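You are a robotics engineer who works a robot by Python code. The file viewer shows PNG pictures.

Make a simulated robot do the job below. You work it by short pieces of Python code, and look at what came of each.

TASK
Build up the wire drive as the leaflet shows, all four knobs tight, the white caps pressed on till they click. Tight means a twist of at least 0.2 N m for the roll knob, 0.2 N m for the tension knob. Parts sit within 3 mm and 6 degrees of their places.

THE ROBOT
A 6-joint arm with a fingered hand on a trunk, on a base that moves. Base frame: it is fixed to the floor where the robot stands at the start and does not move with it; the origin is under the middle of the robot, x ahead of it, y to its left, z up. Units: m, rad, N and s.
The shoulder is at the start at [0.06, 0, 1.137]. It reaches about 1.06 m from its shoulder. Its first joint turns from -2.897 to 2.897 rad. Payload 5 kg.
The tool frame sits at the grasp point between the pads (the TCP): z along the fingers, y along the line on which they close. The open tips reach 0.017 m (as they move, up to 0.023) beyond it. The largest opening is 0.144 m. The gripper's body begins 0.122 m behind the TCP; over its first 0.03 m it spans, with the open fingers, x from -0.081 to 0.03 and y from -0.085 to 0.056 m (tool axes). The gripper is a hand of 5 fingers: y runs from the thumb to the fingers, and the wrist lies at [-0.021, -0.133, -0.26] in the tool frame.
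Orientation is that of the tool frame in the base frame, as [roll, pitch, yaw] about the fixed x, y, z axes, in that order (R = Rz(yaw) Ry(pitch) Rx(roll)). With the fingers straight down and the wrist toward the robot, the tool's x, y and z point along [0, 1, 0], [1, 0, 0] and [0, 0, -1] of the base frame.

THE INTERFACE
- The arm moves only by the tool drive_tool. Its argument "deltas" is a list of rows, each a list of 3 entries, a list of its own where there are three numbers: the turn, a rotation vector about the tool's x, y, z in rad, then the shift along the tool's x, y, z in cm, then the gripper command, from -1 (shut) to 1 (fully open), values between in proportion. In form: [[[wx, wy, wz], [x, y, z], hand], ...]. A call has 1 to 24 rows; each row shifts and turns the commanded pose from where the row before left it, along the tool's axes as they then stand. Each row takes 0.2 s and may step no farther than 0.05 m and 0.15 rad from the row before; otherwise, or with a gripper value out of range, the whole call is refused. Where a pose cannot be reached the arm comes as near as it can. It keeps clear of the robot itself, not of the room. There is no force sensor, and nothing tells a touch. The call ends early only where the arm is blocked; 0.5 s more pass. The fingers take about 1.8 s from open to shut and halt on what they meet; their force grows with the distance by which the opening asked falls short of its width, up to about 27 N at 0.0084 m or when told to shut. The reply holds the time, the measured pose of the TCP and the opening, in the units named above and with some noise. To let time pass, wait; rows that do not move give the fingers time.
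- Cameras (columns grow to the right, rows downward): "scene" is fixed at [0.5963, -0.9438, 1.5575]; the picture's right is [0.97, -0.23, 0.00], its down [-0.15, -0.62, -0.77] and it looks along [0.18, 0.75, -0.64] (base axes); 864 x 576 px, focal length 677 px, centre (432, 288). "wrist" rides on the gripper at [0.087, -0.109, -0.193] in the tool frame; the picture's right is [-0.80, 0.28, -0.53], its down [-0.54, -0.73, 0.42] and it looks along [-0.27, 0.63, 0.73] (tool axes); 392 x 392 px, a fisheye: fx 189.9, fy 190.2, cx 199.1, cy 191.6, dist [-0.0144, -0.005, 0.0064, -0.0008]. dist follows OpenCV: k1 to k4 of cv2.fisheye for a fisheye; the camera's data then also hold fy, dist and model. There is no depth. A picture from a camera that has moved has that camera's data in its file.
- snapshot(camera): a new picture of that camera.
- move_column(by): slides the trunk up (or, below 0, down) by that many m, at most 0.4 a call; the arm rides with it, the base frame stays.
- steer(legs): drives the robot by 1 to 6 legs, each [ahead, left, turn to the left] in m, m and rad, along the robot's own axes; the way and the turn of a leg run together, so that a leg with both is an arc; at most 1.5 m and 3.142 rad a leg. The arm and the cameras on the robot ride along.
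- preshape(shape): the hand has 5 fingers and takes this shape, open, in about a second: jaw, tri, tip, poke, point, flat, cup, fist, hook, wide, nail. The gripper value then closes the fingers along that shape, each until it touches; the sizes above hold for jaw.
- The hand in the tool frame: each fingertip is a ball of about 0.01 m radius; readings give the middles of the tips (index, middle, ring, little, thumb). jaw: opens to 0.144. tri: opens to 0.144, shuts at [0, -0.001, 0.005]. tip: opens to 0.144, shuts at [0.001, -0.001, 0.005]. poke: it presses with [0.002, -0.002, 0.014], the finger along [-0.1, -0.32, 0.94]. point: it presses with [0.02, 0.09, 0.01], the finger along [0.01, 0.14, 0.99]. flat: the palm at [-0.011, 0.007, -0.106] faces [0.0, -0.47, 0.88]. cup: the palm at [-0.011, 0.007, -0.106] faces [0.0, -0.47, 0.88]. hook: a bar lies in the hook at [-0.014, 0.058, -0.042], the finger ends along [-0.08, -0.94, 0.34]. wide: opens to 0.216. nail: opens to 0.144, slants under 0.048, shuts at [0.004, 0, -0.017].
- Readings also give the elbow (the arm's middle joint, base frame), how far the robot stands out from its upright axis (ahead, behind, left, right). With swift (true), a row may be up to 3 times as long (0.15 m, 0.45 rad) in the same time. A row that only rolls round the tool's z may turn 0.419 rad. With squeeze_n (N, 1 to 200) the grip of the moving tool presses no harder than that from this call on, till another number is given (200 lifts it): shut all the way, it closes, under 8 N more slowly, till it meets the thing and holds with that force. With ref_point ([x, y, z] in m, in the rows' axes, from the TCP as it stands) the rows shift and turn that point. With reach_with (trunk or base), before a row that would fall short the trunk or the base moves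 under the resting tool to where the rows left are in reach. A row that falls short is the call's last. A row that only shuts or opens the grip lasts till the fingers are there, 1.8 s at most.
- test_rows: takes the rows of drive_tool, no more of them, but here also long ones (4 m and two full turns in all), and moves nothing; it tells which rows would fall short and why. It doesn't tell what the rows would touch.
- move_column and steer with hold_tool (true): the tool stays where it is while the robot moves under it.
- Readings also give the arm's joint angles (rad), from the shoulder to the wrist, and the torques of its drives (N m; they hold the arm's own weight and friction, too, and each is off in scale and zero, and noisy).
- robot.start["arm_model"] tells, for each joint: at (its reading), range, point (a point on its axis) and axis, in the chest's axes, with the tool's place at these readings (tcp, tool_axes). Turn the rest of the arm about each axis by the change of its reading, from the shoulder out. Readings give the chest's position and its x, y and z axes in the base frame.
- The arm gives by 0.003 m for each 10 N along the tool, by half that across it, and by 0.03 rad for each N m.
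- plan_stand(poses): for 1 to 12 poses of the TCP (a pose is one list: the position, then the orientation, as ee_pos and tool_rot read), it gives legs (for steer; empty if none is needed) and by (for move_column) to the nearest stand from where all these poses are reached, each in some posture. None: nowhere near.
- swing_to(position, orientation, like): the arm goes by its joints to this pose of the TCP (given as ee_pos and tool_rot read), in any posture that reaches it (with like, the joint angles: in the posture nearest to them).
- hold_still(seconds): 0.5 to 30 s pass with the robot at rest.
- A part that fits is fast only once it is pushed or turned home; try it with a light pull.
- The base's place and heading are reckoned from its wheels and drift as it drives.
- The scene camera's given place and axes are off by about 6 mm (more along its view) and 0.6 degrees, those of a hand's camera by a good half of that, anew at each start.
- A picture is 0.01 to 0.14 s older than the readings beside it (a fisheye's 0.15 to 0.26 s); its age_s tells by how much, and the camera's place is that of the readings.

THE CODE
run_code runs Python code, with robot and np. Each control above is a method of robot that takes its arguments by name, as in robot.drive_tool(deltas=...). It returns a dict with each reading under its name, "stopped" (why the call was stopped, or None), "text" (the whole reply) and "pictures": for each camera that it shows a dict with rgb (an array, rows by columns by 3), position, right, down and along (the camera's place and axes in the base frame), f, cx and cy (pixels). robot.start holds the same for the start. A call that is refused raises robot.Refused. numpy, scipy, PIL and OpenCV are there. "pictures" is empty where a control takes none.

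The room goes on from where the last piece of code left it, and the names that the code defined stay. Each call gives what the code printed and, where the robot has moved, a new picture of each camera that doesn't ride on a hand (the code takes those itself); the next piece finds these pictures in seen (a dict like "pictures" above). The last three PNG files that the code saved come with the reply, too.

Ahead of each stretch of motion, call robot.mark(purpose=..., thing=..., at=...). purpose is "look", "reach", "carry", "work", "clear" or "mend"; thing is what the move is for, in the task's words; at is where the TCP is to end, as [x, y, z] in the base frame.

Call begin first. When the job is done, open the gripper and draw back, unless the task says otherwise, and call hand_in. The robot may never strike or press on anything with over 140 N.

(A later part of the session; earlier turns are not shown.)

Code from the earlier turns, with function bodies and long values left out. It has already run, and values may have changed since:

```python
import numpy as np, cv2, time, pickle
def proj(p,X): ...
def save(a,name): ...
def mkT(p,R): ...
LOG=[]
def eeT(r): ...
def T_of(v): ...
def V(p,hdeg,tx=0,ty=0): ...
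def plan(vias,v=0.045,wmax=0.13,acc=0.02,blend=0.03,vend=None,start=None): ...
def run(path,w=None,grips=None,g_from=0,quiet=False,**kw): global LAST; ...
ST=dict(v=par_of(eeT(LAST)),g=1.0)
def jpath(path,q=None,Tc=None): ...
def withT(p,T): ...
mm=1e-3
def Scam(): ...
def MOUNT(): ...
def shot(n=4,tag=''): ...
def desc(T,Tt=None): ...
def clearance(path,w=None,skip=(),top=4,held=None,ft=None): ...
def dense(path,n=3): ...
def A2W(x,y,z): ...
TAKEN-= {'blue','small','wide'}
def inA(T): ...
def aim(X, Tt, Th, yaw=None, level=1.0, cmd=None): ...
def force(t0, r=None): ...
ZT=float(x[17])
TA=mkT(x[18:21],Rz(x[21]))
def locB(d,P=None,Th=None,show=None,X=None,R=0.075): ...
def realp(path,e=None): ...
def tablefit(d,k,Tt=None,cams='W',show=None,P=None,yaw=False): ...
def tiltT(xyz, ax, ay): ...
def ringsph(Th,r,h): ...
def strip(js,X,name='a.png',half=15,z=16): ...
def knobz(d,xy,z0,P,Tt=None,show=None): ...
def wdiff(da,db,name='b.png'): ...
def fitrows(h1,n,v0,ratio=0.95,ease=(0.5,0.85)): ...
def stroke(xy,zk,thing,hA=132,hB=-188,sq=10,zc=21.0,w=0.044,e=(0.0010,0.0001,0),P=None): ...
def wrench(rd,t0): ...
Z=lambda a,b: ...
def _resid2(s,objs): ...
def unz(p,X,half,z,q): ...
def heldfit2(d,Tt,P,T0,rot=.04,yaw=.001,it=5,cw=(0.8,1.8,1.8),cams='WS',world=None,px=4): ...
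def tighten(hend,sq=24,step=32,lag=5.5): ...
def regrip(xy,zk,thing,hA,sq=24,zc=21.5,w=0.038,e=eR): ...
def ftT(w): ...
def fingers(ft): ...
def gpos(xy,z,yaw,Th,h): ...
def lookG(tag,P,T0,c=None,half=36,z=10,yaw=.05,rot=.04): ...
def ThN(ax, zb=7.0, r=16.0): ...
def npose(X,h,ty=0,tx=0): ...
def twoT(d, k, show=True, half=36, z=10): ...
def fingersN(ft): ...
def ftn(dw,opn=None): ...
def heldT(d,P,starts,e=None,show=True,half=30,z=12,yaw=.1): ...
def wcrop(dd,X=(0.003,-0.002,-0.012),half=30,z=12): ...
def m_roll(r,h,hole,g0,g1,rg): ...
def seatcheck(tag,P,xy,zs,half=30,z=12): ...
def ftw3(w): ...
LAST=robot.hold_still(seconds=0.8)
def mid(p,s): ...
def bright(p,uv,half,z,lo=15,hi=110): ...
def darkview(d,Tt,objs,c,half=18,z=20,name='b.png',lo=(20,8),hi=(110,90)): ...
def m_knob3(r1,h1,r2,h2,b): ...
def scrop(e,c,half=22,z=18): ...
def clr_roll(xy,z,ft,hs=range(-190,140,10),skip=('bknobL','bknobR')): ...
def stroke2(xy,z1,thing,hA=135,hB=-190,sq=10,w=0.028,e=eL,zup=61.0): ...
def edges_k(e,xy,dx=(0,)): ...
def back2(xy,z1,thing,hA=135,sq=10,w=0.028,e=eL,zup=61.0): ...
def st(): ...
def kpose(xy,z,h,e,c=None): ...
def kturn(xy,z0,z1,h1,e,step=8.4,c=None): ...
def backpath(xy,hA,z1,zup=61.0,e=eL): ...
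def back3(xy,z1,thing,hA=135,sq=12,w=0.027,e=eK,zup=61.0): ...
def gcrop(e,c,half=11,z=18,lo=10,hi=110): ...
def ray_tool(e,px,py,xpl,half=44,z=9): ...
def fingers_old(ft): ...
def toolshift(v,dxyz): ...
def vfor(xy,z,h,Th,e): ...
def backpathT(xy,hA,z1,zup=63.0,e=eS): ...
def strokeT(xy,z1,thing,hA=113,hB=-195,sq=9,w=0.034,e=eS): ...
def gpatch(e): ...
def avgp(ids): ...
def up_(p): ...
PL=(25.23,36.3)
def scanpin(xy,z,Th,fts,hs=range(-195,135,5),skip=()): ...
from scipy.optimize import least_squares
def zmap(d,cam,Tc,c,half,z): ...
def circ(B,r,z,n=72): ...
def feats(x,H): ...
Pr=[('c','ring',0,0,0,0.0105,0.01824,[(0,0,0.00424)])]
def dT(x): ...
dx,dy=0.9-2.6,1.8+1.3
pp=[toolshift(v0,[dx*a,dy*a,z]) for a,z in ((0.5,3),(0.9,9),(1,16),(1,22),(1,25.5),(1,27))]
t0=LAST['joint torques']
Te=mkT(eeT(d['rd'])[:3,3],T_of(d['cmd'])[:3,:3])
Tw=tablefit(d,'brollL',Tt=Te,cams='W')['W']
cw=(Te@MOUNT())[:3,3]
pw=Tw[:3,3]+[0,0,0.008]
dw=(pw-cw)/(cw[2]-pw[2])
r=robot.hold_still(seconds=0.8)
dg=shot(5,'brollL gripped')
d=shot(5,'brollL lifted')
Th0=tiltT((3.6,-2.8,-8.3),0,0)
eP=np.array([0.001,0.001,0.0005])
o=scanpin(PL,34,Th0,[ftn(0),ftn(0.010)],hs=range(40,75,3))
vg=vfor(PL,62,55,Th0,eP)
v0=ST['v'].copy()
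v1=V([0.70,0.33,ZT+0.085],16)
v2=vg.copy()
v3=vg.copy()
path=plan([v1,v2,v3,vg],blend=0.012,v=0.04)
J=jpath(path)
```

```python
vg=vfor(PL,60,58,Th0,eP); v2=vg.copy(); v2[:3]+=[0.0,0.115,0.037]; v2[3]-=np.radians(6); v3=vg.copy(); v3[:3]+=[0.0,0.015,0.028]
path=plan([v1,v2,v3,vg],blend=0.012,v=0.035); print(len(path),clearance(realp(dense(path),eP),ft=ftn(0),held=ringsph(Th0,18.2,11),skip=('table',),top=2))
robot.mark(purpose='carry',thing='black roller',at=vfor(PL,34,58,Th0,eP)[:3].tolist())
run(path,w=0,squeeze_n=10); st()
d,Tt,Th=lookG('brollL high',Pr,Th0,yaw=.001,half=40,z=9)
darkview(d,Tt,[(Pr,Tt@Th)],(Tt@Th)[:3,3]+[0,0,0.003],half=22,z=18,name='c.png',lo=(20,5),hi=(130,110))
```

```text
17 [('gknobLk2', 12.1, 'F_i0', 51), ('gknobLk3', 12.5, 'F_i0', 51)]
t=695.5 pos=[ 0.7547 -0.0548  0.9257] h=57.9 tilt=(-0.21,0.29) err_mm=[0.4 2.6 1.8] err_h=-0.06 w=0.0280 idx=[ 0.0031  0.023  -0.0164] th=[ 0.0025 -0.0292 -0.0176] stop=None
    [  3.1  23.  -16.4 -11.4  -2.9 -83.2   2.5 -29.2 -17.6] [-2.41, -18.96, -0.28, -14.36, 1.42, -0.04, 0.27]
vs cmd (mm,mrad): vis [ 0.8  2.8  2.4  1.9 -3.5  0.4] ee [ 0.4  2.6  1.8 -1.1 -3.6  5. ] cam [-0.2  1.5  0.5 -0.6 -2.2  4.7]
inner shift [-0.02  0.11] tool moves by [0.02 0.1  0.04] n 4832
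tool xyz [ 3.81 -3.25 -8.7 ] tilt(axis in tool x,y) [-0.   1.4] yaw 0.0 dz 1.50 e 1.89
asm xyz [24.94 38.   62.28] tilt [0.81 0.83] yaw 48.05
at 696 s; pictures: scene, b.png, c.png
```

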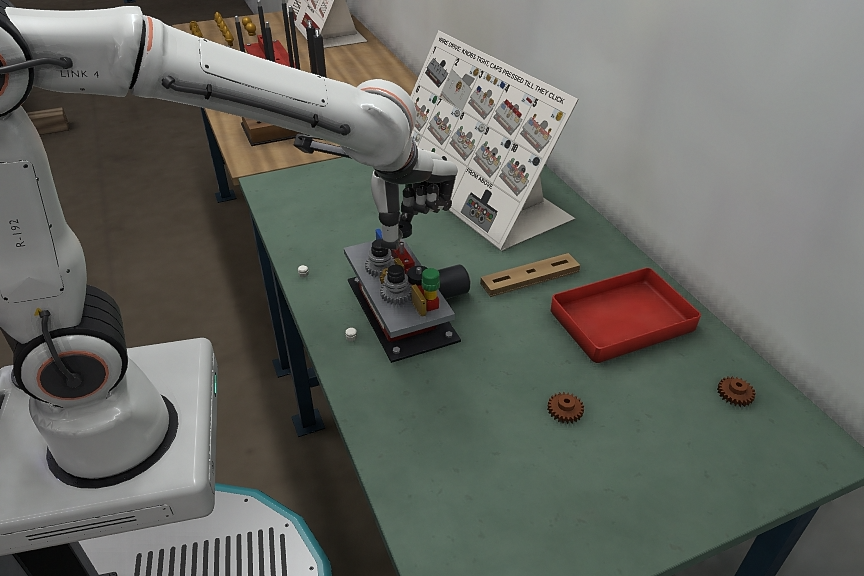

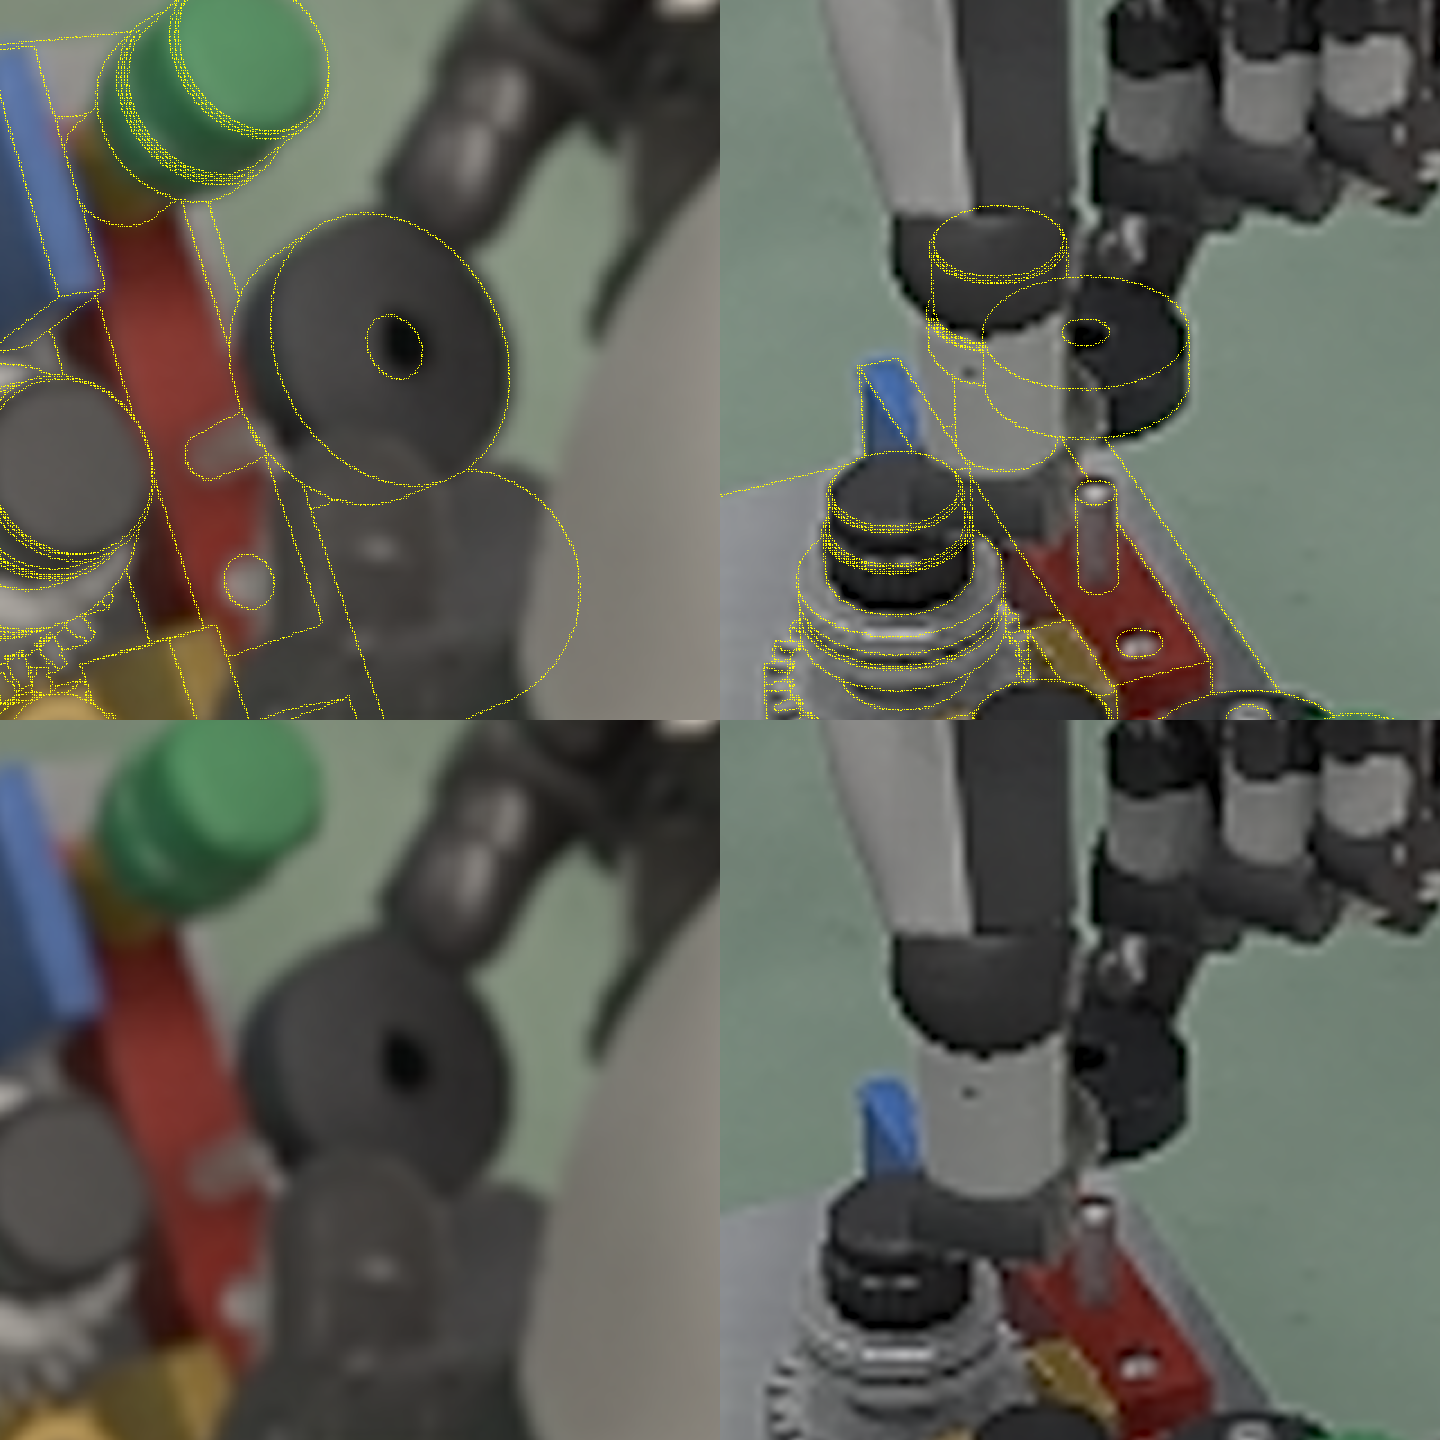

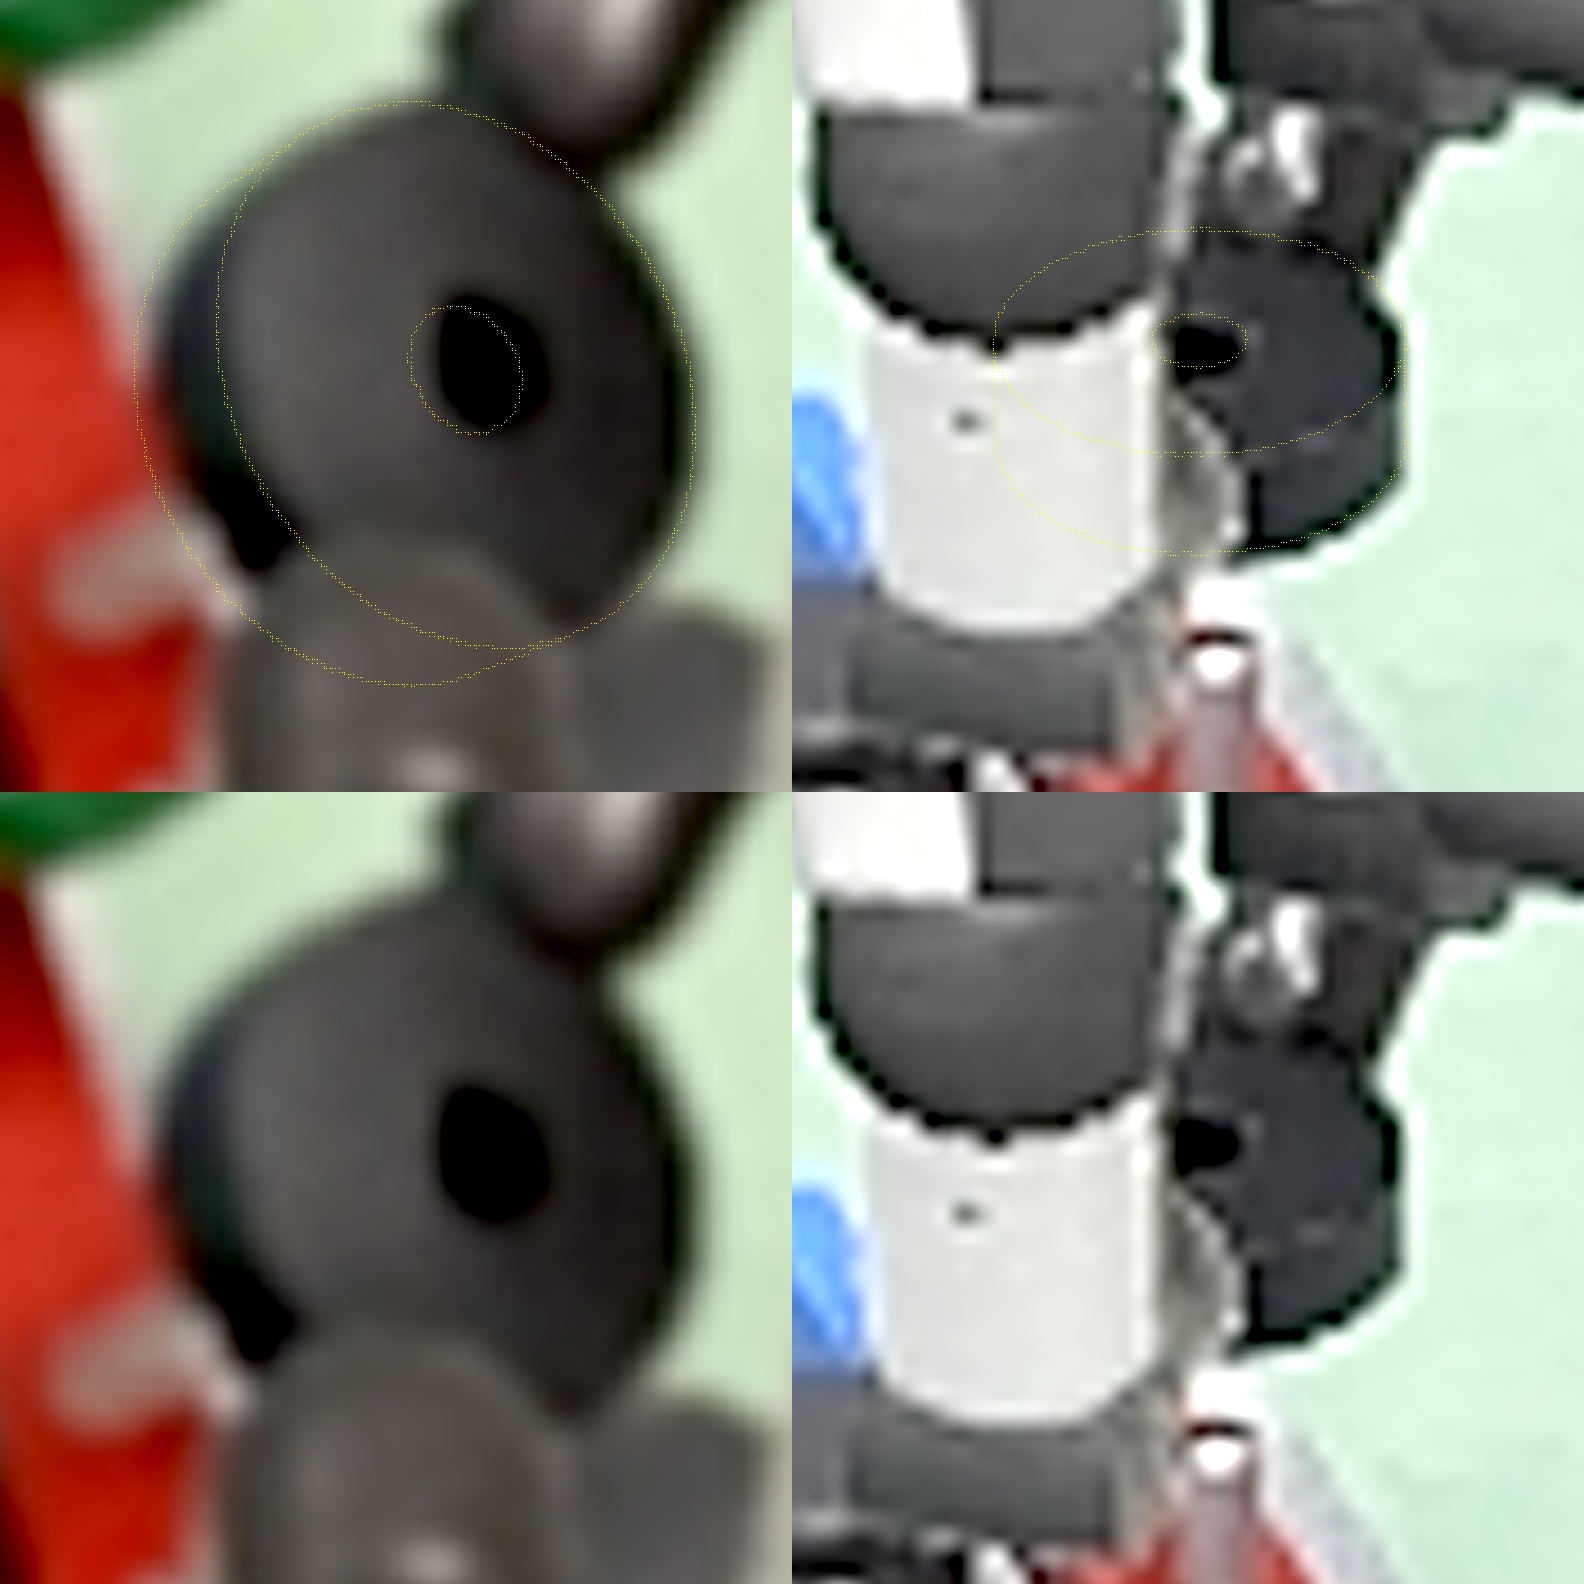

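```python
Th=tiltT((3.7,-3.1,-8.7),0,0.5); v0=ST['v'].copy(); vg=aim(A2W(PL[0],PL[1],41.6),Tt,Th,level=0.5)
eA=Tt[:3,3]-v0[:3]; pp=[]
for a,b in ((0.6,0.14),(1,0.42),(1,0.72),(1,0.92),(1,1)):
    x=v0+(vg-v0)*a; x[2]=v0[2]+(vg[2]-v0[2])*b; pp.append(x)
print(clearance(realp(dense(pp),eA),ft=ftn(0),top=3))
run(pp,w=0,squeeze_n=10); t1=LAST['joint torques']
d,Tt,Th1=lookG('brollL at pin',Pr,Th,yaw=.001,half=30,z=12)
T2,dz_,er,vs=heldfit2(d,Tt,Pr,Th,yaw=.001,rot=.002); print(desc(T2),round(dz_,2),inA(Tt@T2))
darkview(d,Tt,[(Pr,Tt@T2)],(Tt@Th)[:3,3]+[0,0,0.003],half=22,z=18,name='c.png',lo=(20,5),hi=(130,110))
```

```text
[('bknobLk2', 7.1, 'F_t0', 15), ('bknobLk3', 7.8, 'F_t0', 15), ('bknobLk1', 8.3, 'F_t0', 15)]
t=696.8 pos=[ 0.7549 -0.0584  0.9043] h=57.9 tilt=(-0.09,0.17) err_mm=[0.2 0.6 1.1] err_h=-0.06 w=0.0280 idx=[ 0.0031  0.023  -0.0164] th=[ 0.0025 -0.0292 -0.0176] stop=None
vs cmd (mm,mrad): vis [-0.3  1.3  1.6  3.4 -1.2 -3.1] ee [ 0.2  0.6  1.1 -1.1  1.   3.2] cam [-1.   1.   1.2 -1.1  1.2  2.6]
inner shift [ 0.04 -0.  ] tool moves by [-0.03  0.   -0.02] n 4837
tool xyz [ 3.76 -3.13 -9.63] tilt(axis in tool x,y) [-0.2  1.3] yaw 0.0 dz 0.48 e 2.07
asm xyz [23.67 34.92 41.71] tilt [0.74 0.82] yaw 48.14
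tool xyz [ 3.74 -3.06 -9.63] tilt(axis in tool x,y) [-0.1  0.6] yaw 0.0 0.44 asm xyz [23.74 34.96 41.71] tilt [0.16 0.36] yaw 48.14
at 697 s; pictures: scene, b.png, c.png
```

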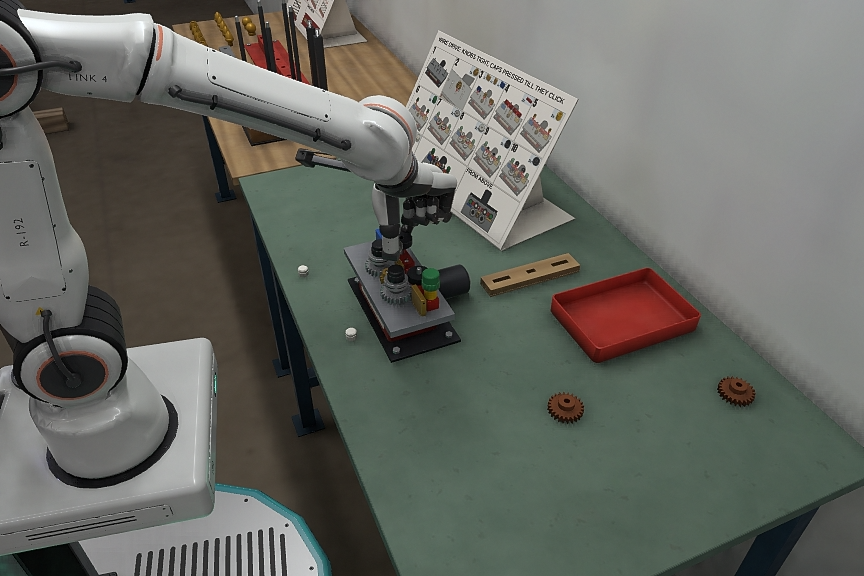

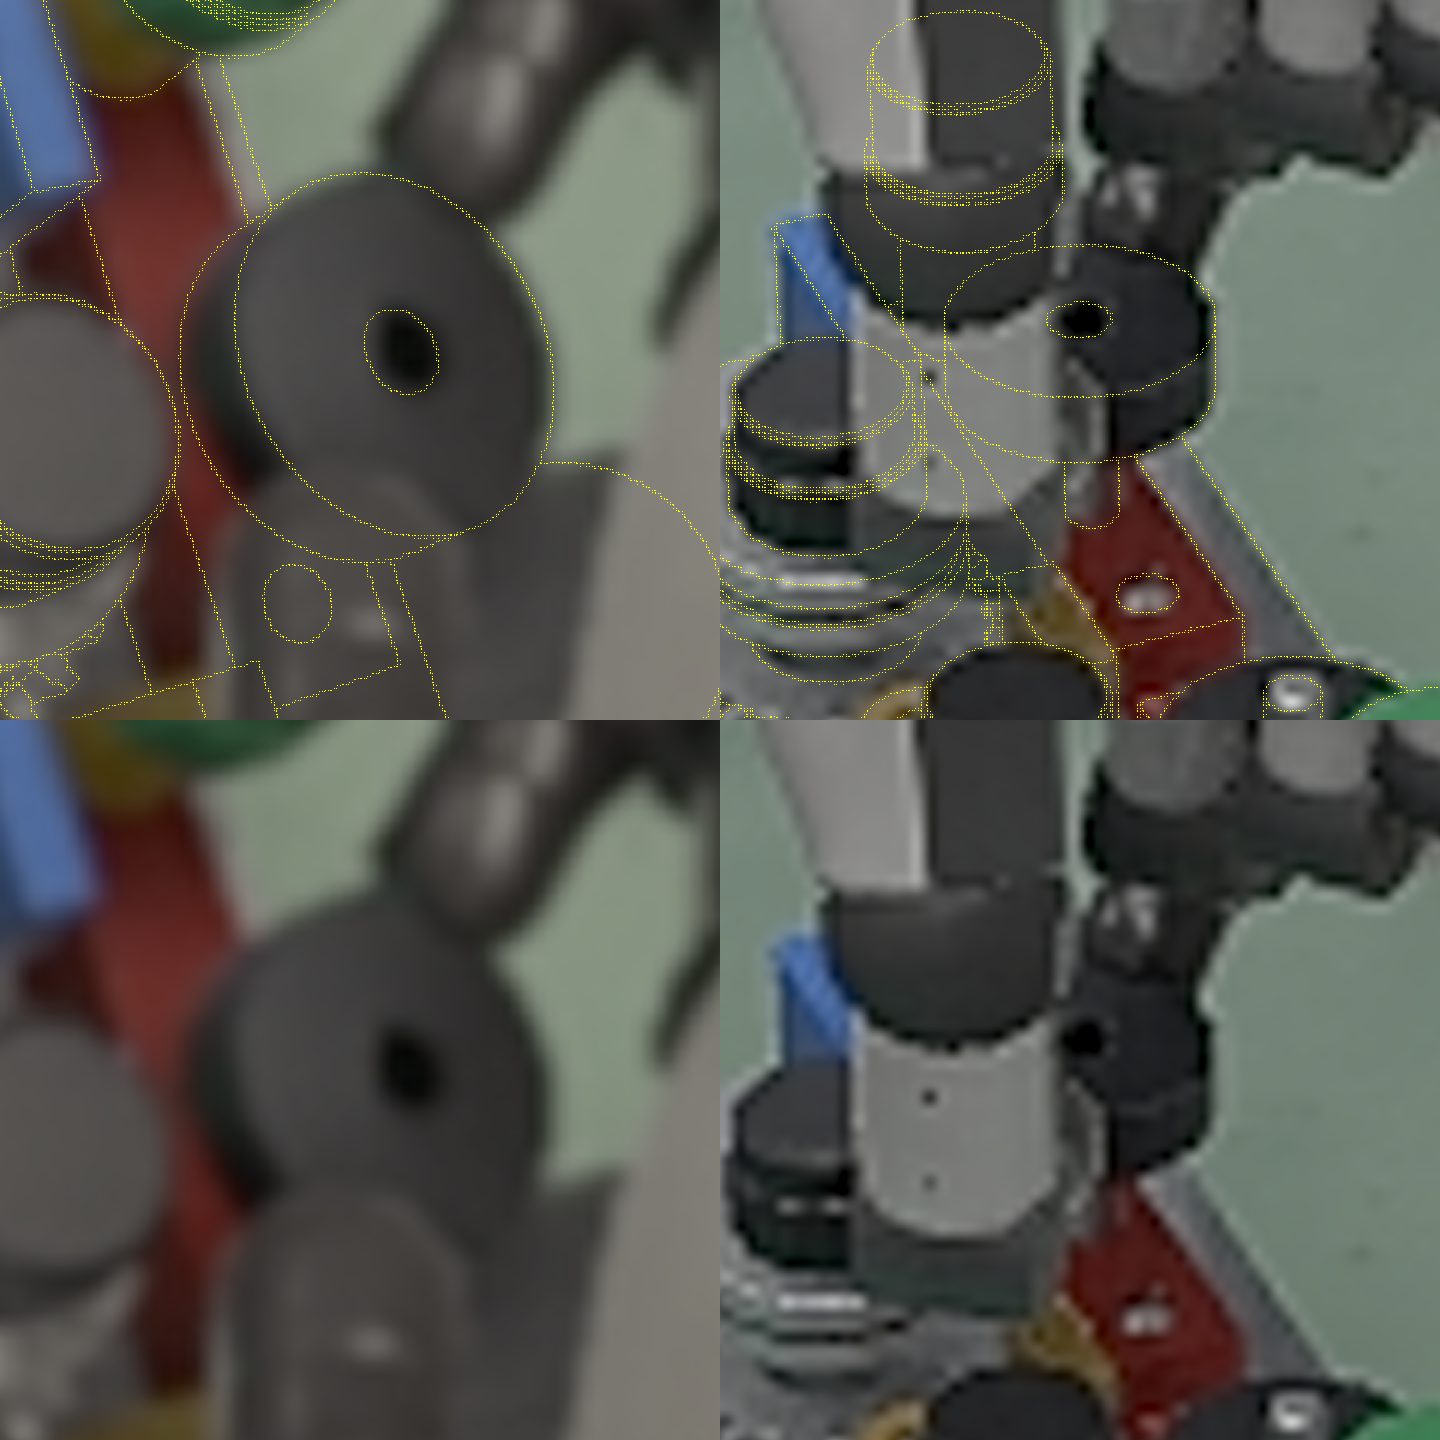

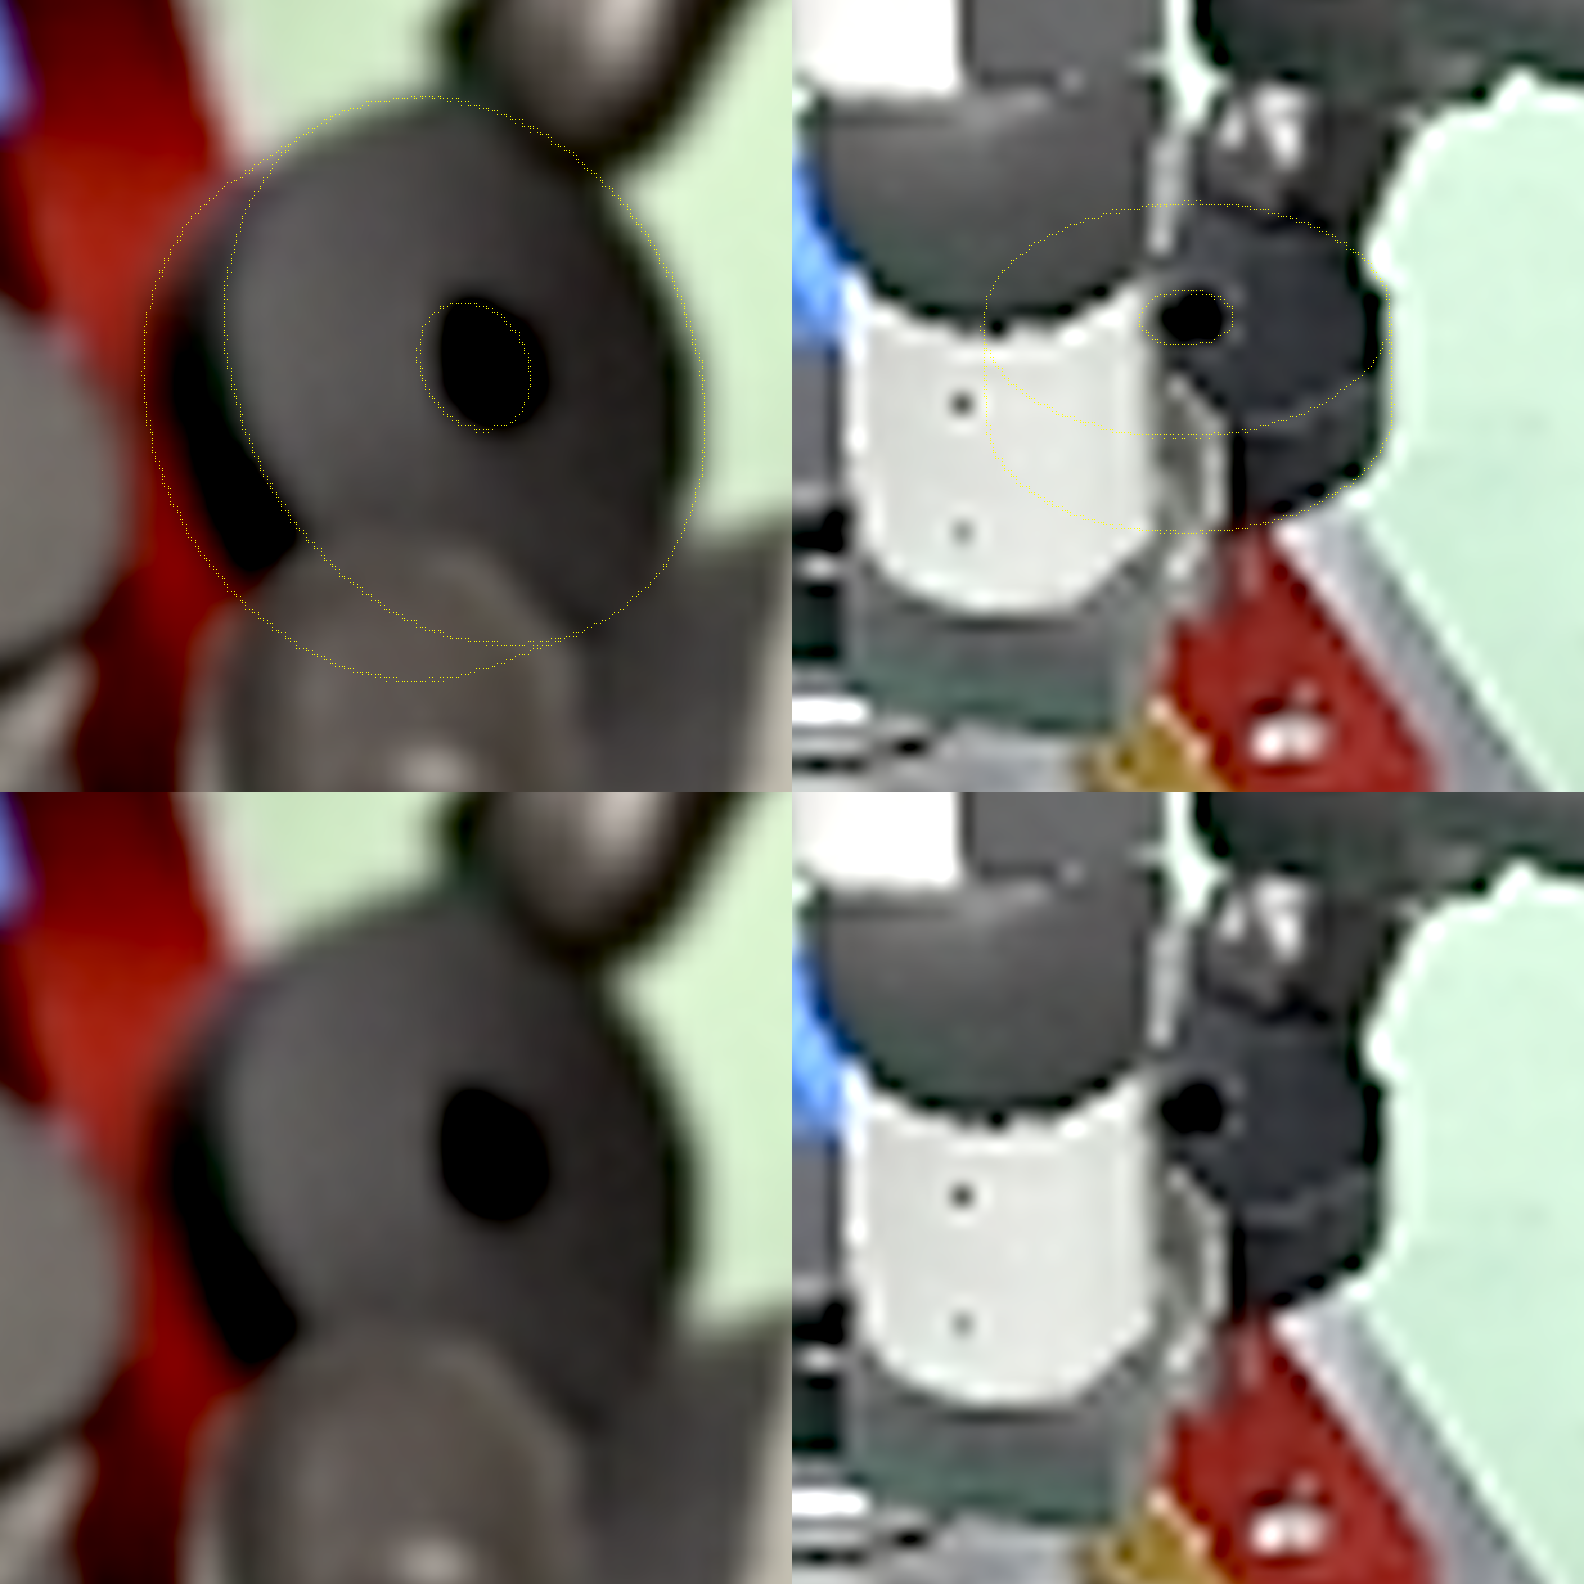

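```python
Th=tiltT((3.75,-3.1,-9.4),0,0.7); v0=ST['v'].copy(); v1=v0.copy(); v1[:3]+=TA[:3,:3]@np.array([1.55,1.45,-1.0])*mm
run([v1],w=0,squeeze_n=10); t1=LAST['joint torques']
d=shot(5,'brollL at pin 2'); Tt=locB(d,Pr,Th); T2,dz_,er,vs=heldfit2(d,Tt,Pr,Th,yaw=.001,rot=.002); print(desc(T2),round(dz_,2),inA(Tt@T2),inA(Tt@Th))
```

```text
t=697.3 pos=[ 0.7552 -0.0566  0.9045] h=58.0 tilt=(0.03,0.17) err_mm=[-0.8  0.7  2.3] err_h=-0.00 w=0.0280 idx=[ 0.0031  0.023  -0.0164] th=[ 0.0025 -0.0292 -0.0176] stop=None
vs cmd (mm,mrad): vis [-1.3 -0.9  1.7  2.4 -0.6 -2.4] ee [-0.8  0.7  2.3 -0.1  3.2  3.2] cam [-2.1  0.5  1.4 -0.9  1.1  3.5]
inner shift [ 0.03 -0.13] tool moves by [-0.03 -0.12 -0.05] n 4906
tool xyz [  3.65  -2.91 -10.37] tilt(axis in tool x,y) [0.  0.7] yaw -0.0 -0.19 asm xyz [24.06 34.38 41.54] tilt [0.26 0.51] yaw 48.08 asm xyz [23.86 34.3  40.56] tilt [0.23 0.48] yaw 48.08
at 697 s; pictures: scene
```

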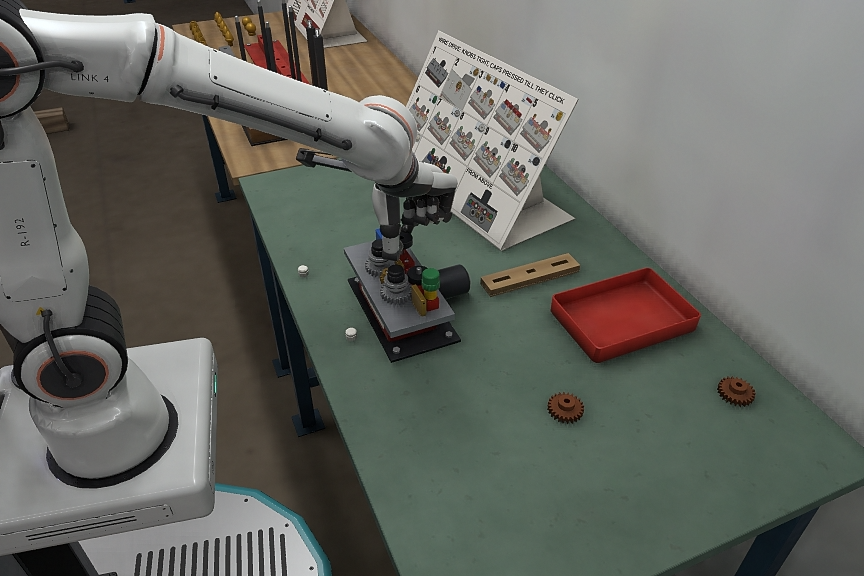

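```python
e1,e2=LOG[-2],LOG[-1]
def shift(a,b,box):
    x0,y0,x1,y1=box; A_=cv2.cvtColor(a.astype(np.float32),cv2.COLOR_RGB2GRAY); B_=cv2.cvtColor(b.astype(np.float32),cv2.COLOR_RGB2GRAY)
    from scipy.ndimage import map_coordinates,gaussian_filter
    A_=gaussian_filter(A_,0.7); B_=gaussian_filter(B_,0.7); yy,xx=np.mgrid[y0:y1,x0:x1]
    r=least_squares(lambda p:(map_coordinates(B_,[yy+p[1],xx+p[0]],order=3)*p[2]-A_[y0:y1,x0:x1]).ravel(),[0.1,0.1,1],diff_step=None,x_scale=[1,1,.1]); return np.round(r.x[:2],2)
uv=proj(withT(e1['S'],Scam()),(Tt@Th)[:3,3]).astype(int); print('S roller',shift(e1['S']['rgb'],e2['S']['rgb'],(uv[0]+3,uv[1]-12,uv[0]+15,uv[1]+4)),'S thumb',shift(e1['S']['rgb'],e2['S']['rgb'],(uv[0]-22,uv[1]-30,uv[0]+0,uv[1]+2)))
Wc=withT(e2['W'],Tt@MOUNT()); 
for nm,X_ in (('green',A2W(25,83,55)),('blue',A2W(6,70,30)),('black',A2W(-12,36,45)),('pinion',A2W(-12,0,15))):
    u=proj(Wc,X_).astype(int); Jm=np.array([proj(Wc,X_-TA[:3,k]*mm)-proj(Wc,X_) for k in range(3)]).T
    print(nm,shift(e1['W']['rgb'],e2['W']['rgb'],(u[0]-10,u[1]-10,u[0]+10,u[1]+10)),'px per mm of hand',np.round(Jm,2).tolist())
S_=withT(e1['S'],Scam()); X_=(Tt@Th)[:3,3]; print(np.round([proj(S_,X_+TA[:3,k]*mm)-proj(S_,X_) for k in range(3)],2))
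```

```text
S roller [ 0.27 -0.01] S thumb [ 0.32 -0.11]
green [ 0.13 -0.14] px per mm of hand [[-0.68, 0.26, -0.42], [0.06, 0.75, 0.37]]
blue [ 0.24 -0.06] px per mm of hand [[-0.71, 0.24, -0.35], [0.1, 0.76, 0.29]]
black [ 0.02 -0.9 ] px per mm of hand [[-0.8, 0.28, -0.39], [0.19, 0.89, 0.23]]
pinion [ 0.08 -0.29] px per mm of hand [[-0.73, 0.27, -0.35], [0.24, 0.79, 0.07]]
[[ 0.57 -0.14]
 [-0.22 -0.33]
 [-0.02 -0.5 ]]
at 697 s; pictures: none, as the robot has not moved
```

```python
v0=ST['v'].copy(); v1=v0.copy(); v1[:3]+=np.array([-0.55,1.35,-1.3])*mm
run([v1],w=0,squeeze_n=10); t1=LAST['joint torques']
d=shot(5,'brollL at pin 3'); Tt=locB(d,Pr,Th); T2,dz_,er,vs=heldfit2(d,Tt,Pr,Th,yaw=.001,rot=.002); print(desc(T2),round(dz_,2),inA(Tt@T2),inA(Tt@Th))
e1,e2=LOG[-3],LOG[-1]; print('S thumb',shift(e1['S']['rgb'],e2['S']['rgb'],(uv[0]-22,uv[1]-30,uv[0]+0,uv[1]+2)))
u=proj(Wc,A2W(25,83,55)).astype(int); print('W green',shift(e1['W']['rgb'],e2['W']['rgb'],(u[0]-10,u[1]-10,u[0]+10,u[1]+10)))
```

```text
t=697.9 pos=[ 0.7548 -0.0549  0.9024] h=58.0 tilt=(-0.09,0.17) err_mm=[-0.7  1.1  1.5] err_h=-0.00 w=0.0280 idx=[ 0.0031  0.023  -0.0164] th=[ 0.0025 -0.0292 -0.0176] stop=None
vs cmd (mm,mrad): vis [-0.7 -0.1  1.4  2.4 -0.9 -1.7] ee [-0.7  1.1  1.5 -0.1  1.   3.2] cam [-0.9  1.5  3.   1.3 -0.5  1.9]
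inner shift [ 0.08 -0.14] tool moves by [-0.08 -0.13 -0.07] n 4937
tool xyz [  3.56  -3.11 -10.24] tilt(axis in tool x,y) [0.1 0.7] yaw 0.0 -0.05 asm xyz [24.46 36.24 39.79] tilt [0.19 0.46] yaw 48.08 asm xyz [24.33 36.38 38.95] tilt [0.25 0.44] yaw 48.08
S thumb [0.08 0.11]
W green [0.8  0.07]
at 698 s; pictures: scene
```

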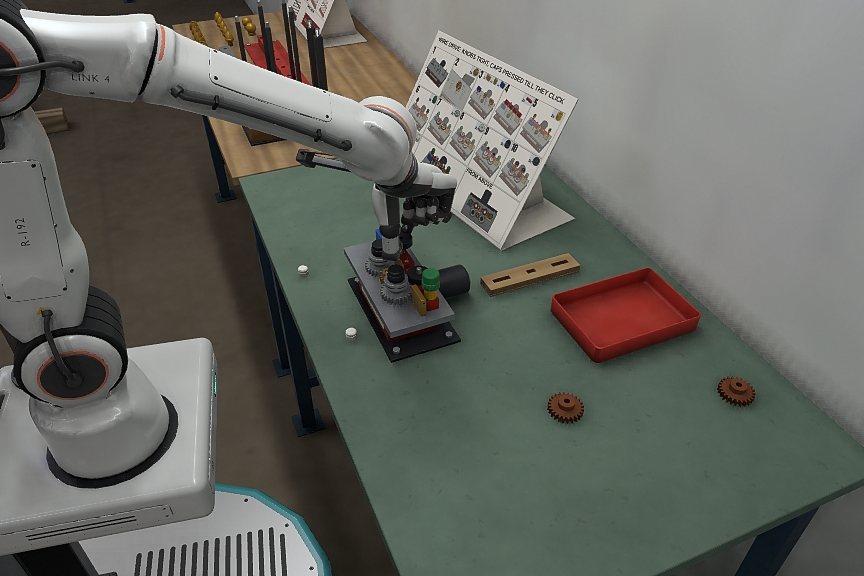

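```python
v0=ST['v'].copy(); v1=v0.copy(); v1[:3]+=TA[:3,:3]@np.array([0.7,0.0,-0.4])*mm
pp=[v1]
for z in (1.2,2.5,3.8,5.0): x=v1.copy(); x[2]-=z*mm; pp.append(x)
run(pp,w=0,squeeze_n=10); st(); print('F',force(t1))
d=shot(5,'brollL on pin'); Tt=locB(d,Pr,Th); print(inA(Tt@Th))
T2,dz_,er,vs=heldfit2(d,Tt,Pr,Th,yaw=.001,rot=.05); print(desc(T2),round(dz_,2),round(er,3),inA(Tt@T2))
darkview(d,Tt,[(Pr,Tt@Th)],(Tt@Th)[:3,3]+[0,0,0.003],half=22,z=18,name='c.png',lo=(20,5),hi=(130,110))
```

```text
t=699.1 pos=[ 0.7558 -0.0562  0.8968] h=58.0 tilt=(-0.09,0.06) err_mm=[-0.3 -0.3  1.3] err_h=-0.00 w=0.0280 idx=[ 0.0041  0.0218 -0.0158] th=[ 0.0027 -0.0285 -0.0176] stop=None
    [  4.1  21.8 -15.8 -11.4  -2.9 -83.2   2.7 -28.5 -17.6] [-3.44, -18.72, -0.23, -13.4, 1.9, 0.32, 0.34]
F [-0.3 -1.8  0.2]
vs cmd (mm,mrad): vis [ 0.2  0.2  1.2  3.5 -0.1 -0.9] ee [-0.3 -0.3  1.3 -0.1  1.   1.2] cam [-0.8 -0.9  1.1  1.7  2.5  2.6]
inner shift [ 0.03 -0.02] tool moves by [-0.03 -0.01 -0.02] n 5109
asm xyz [26.01 36.6  33.4 ] tilt [0.32 0.45] yaw 48.14
tool xyz [ 4.14 -3.9  -9.85] tilt(axis in tool x,y) [0.8 1.1] yaw -0.0 0.47 2.233 asm xyz [25.19 36.27 33.84] tilt [-0.02  1.25] yaw 48.14
at 699 s; pictures: scene, c.png
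```

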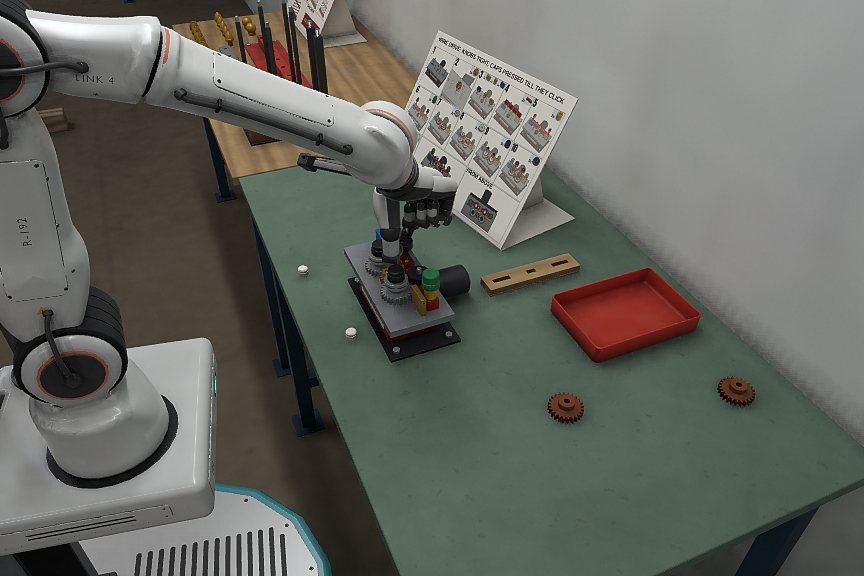

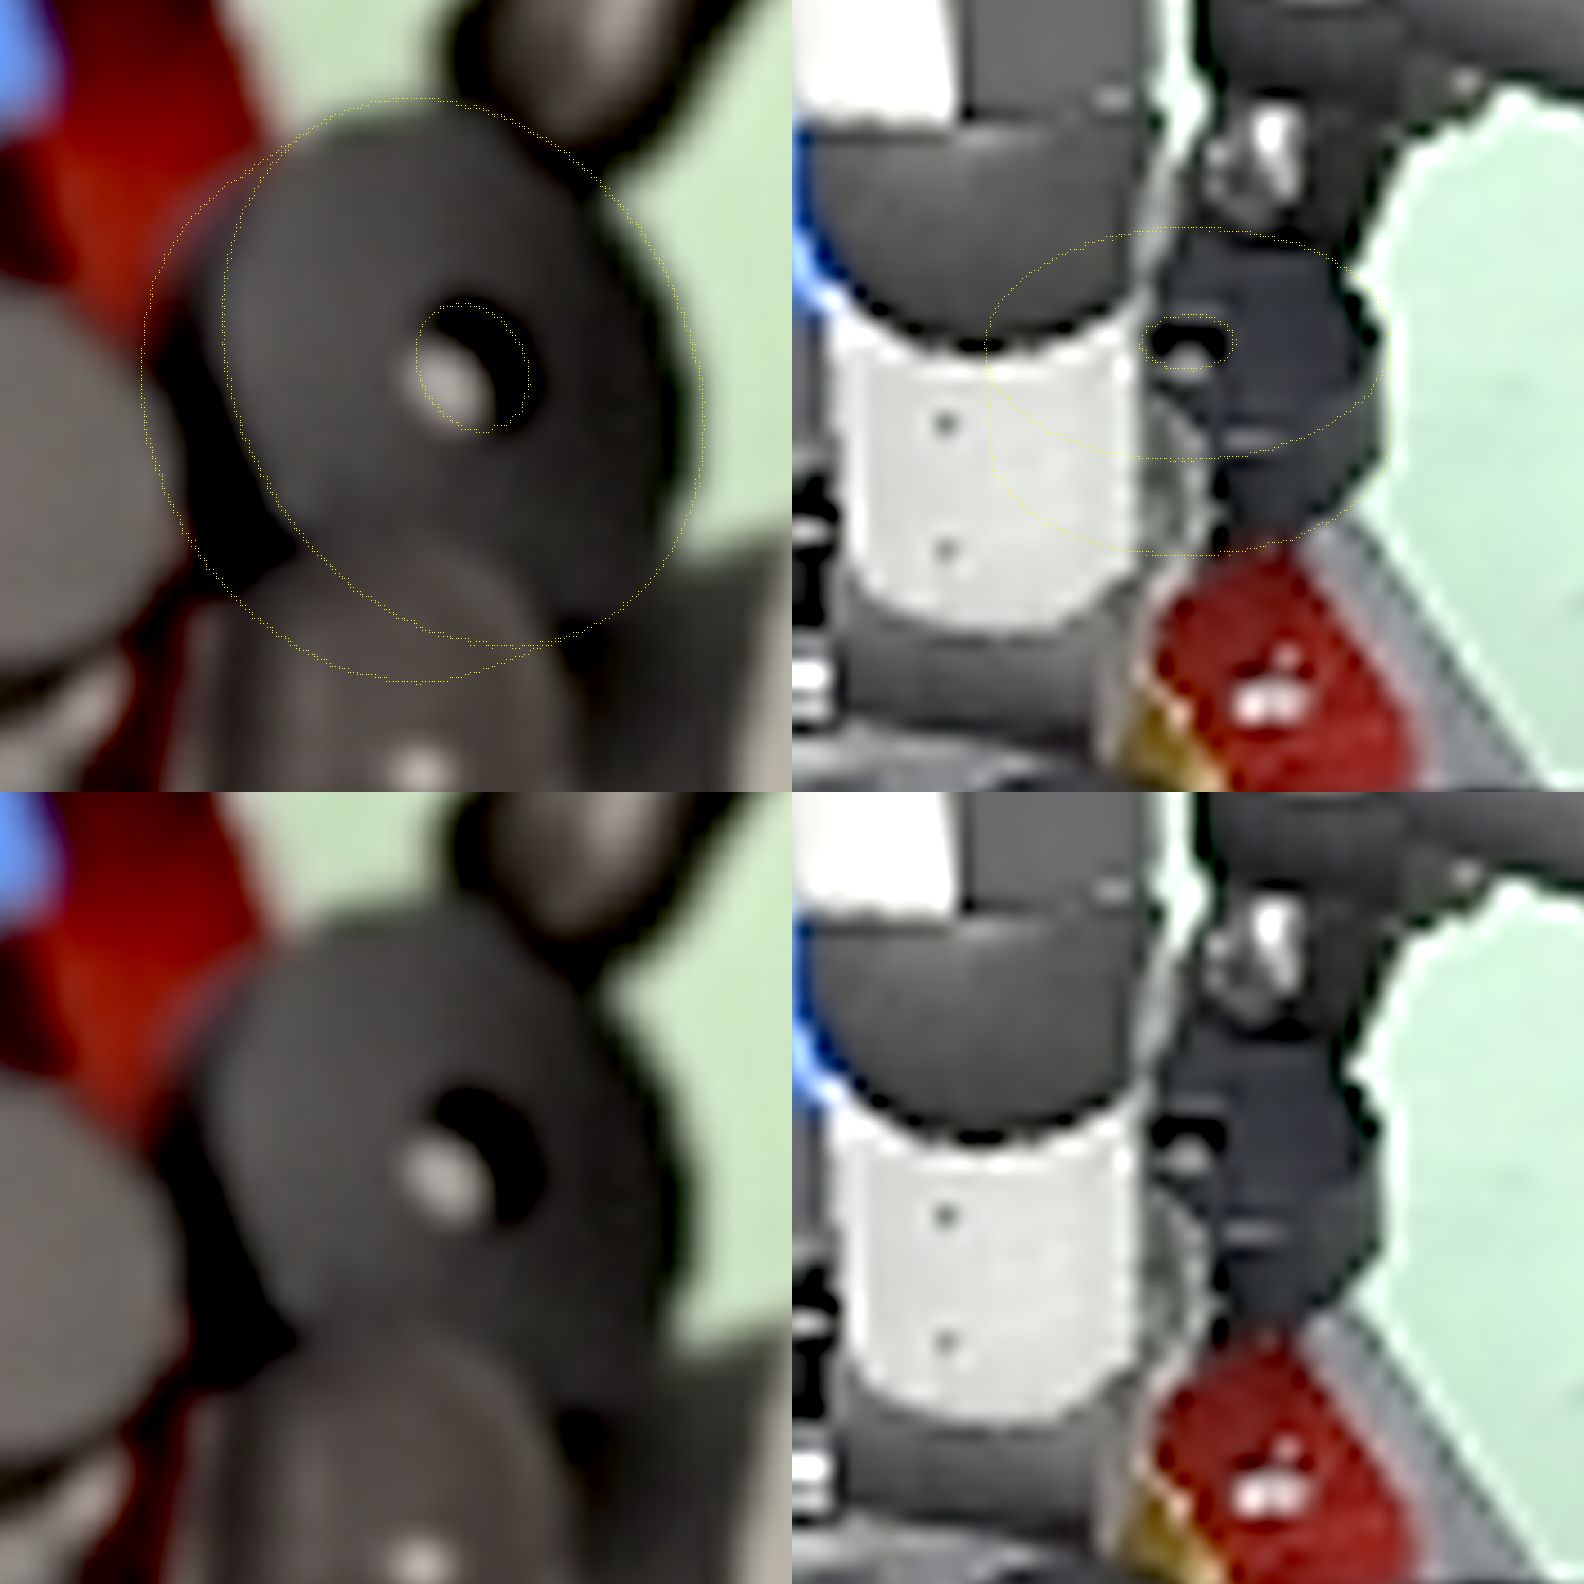

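```python
robot.mark(purpose='clear',thing='black roller',at=ST['v'][:3].tolist())
v0=ST['v'].copy(); v1=v0.copy(); v1[2]+=0.0015
run([v0,v1],w=0.040); st()
d=seatcheck('brollL released',Pr,PL,[20.5,25,30],half=28,z=13)
```

```text
t=700.8 pos=[ 0.7565 -0.0551  0.8976] h=58.0 tilt=(-0.09,0.17) err_mm=[0.4 0.8 0.6] err_h=-0.00 w=0.0400 idx=[ 0.0018  0.0303 -0.0166] th=[ 0.0028 -0.0315 -0.0182] stop=None
    [  1.8  30.3 -16.6 -12.5  -4.8 -67.    2.8 -31.5 -18.2] [-2.22, -18.88, -0.13, -13.28, 1.26, 0.05, 0.24]
vs cmd (mm,mrad): vis [ 0.1  1.   0.   2.4 -0.1 -0.8] ee [ 0.4  0.8  0.6 -0.1  1.   3.2] cam [-1.4  0.1  2.9  0.8  0.9  3.8]
inner shift [ 0.02 -0.02] tool moves by [-0.02 -0.02 -0.02] n 5366
asm xyz [24.97 36.09 20.54] tilt [-0.53 -0.1 ] yaw -0.00 -0.07 2.24
asm xyz [24.96 36.05 20.56] tilt [-0.42 -0.7 ] yaw -0.00 -0.08 2.28
asm xyz [22.89 34.   27.65] tilt [10.2  6.5] yaw -0.59 -0.35 3.66
at 701 s; pictures: scene, b.png
```

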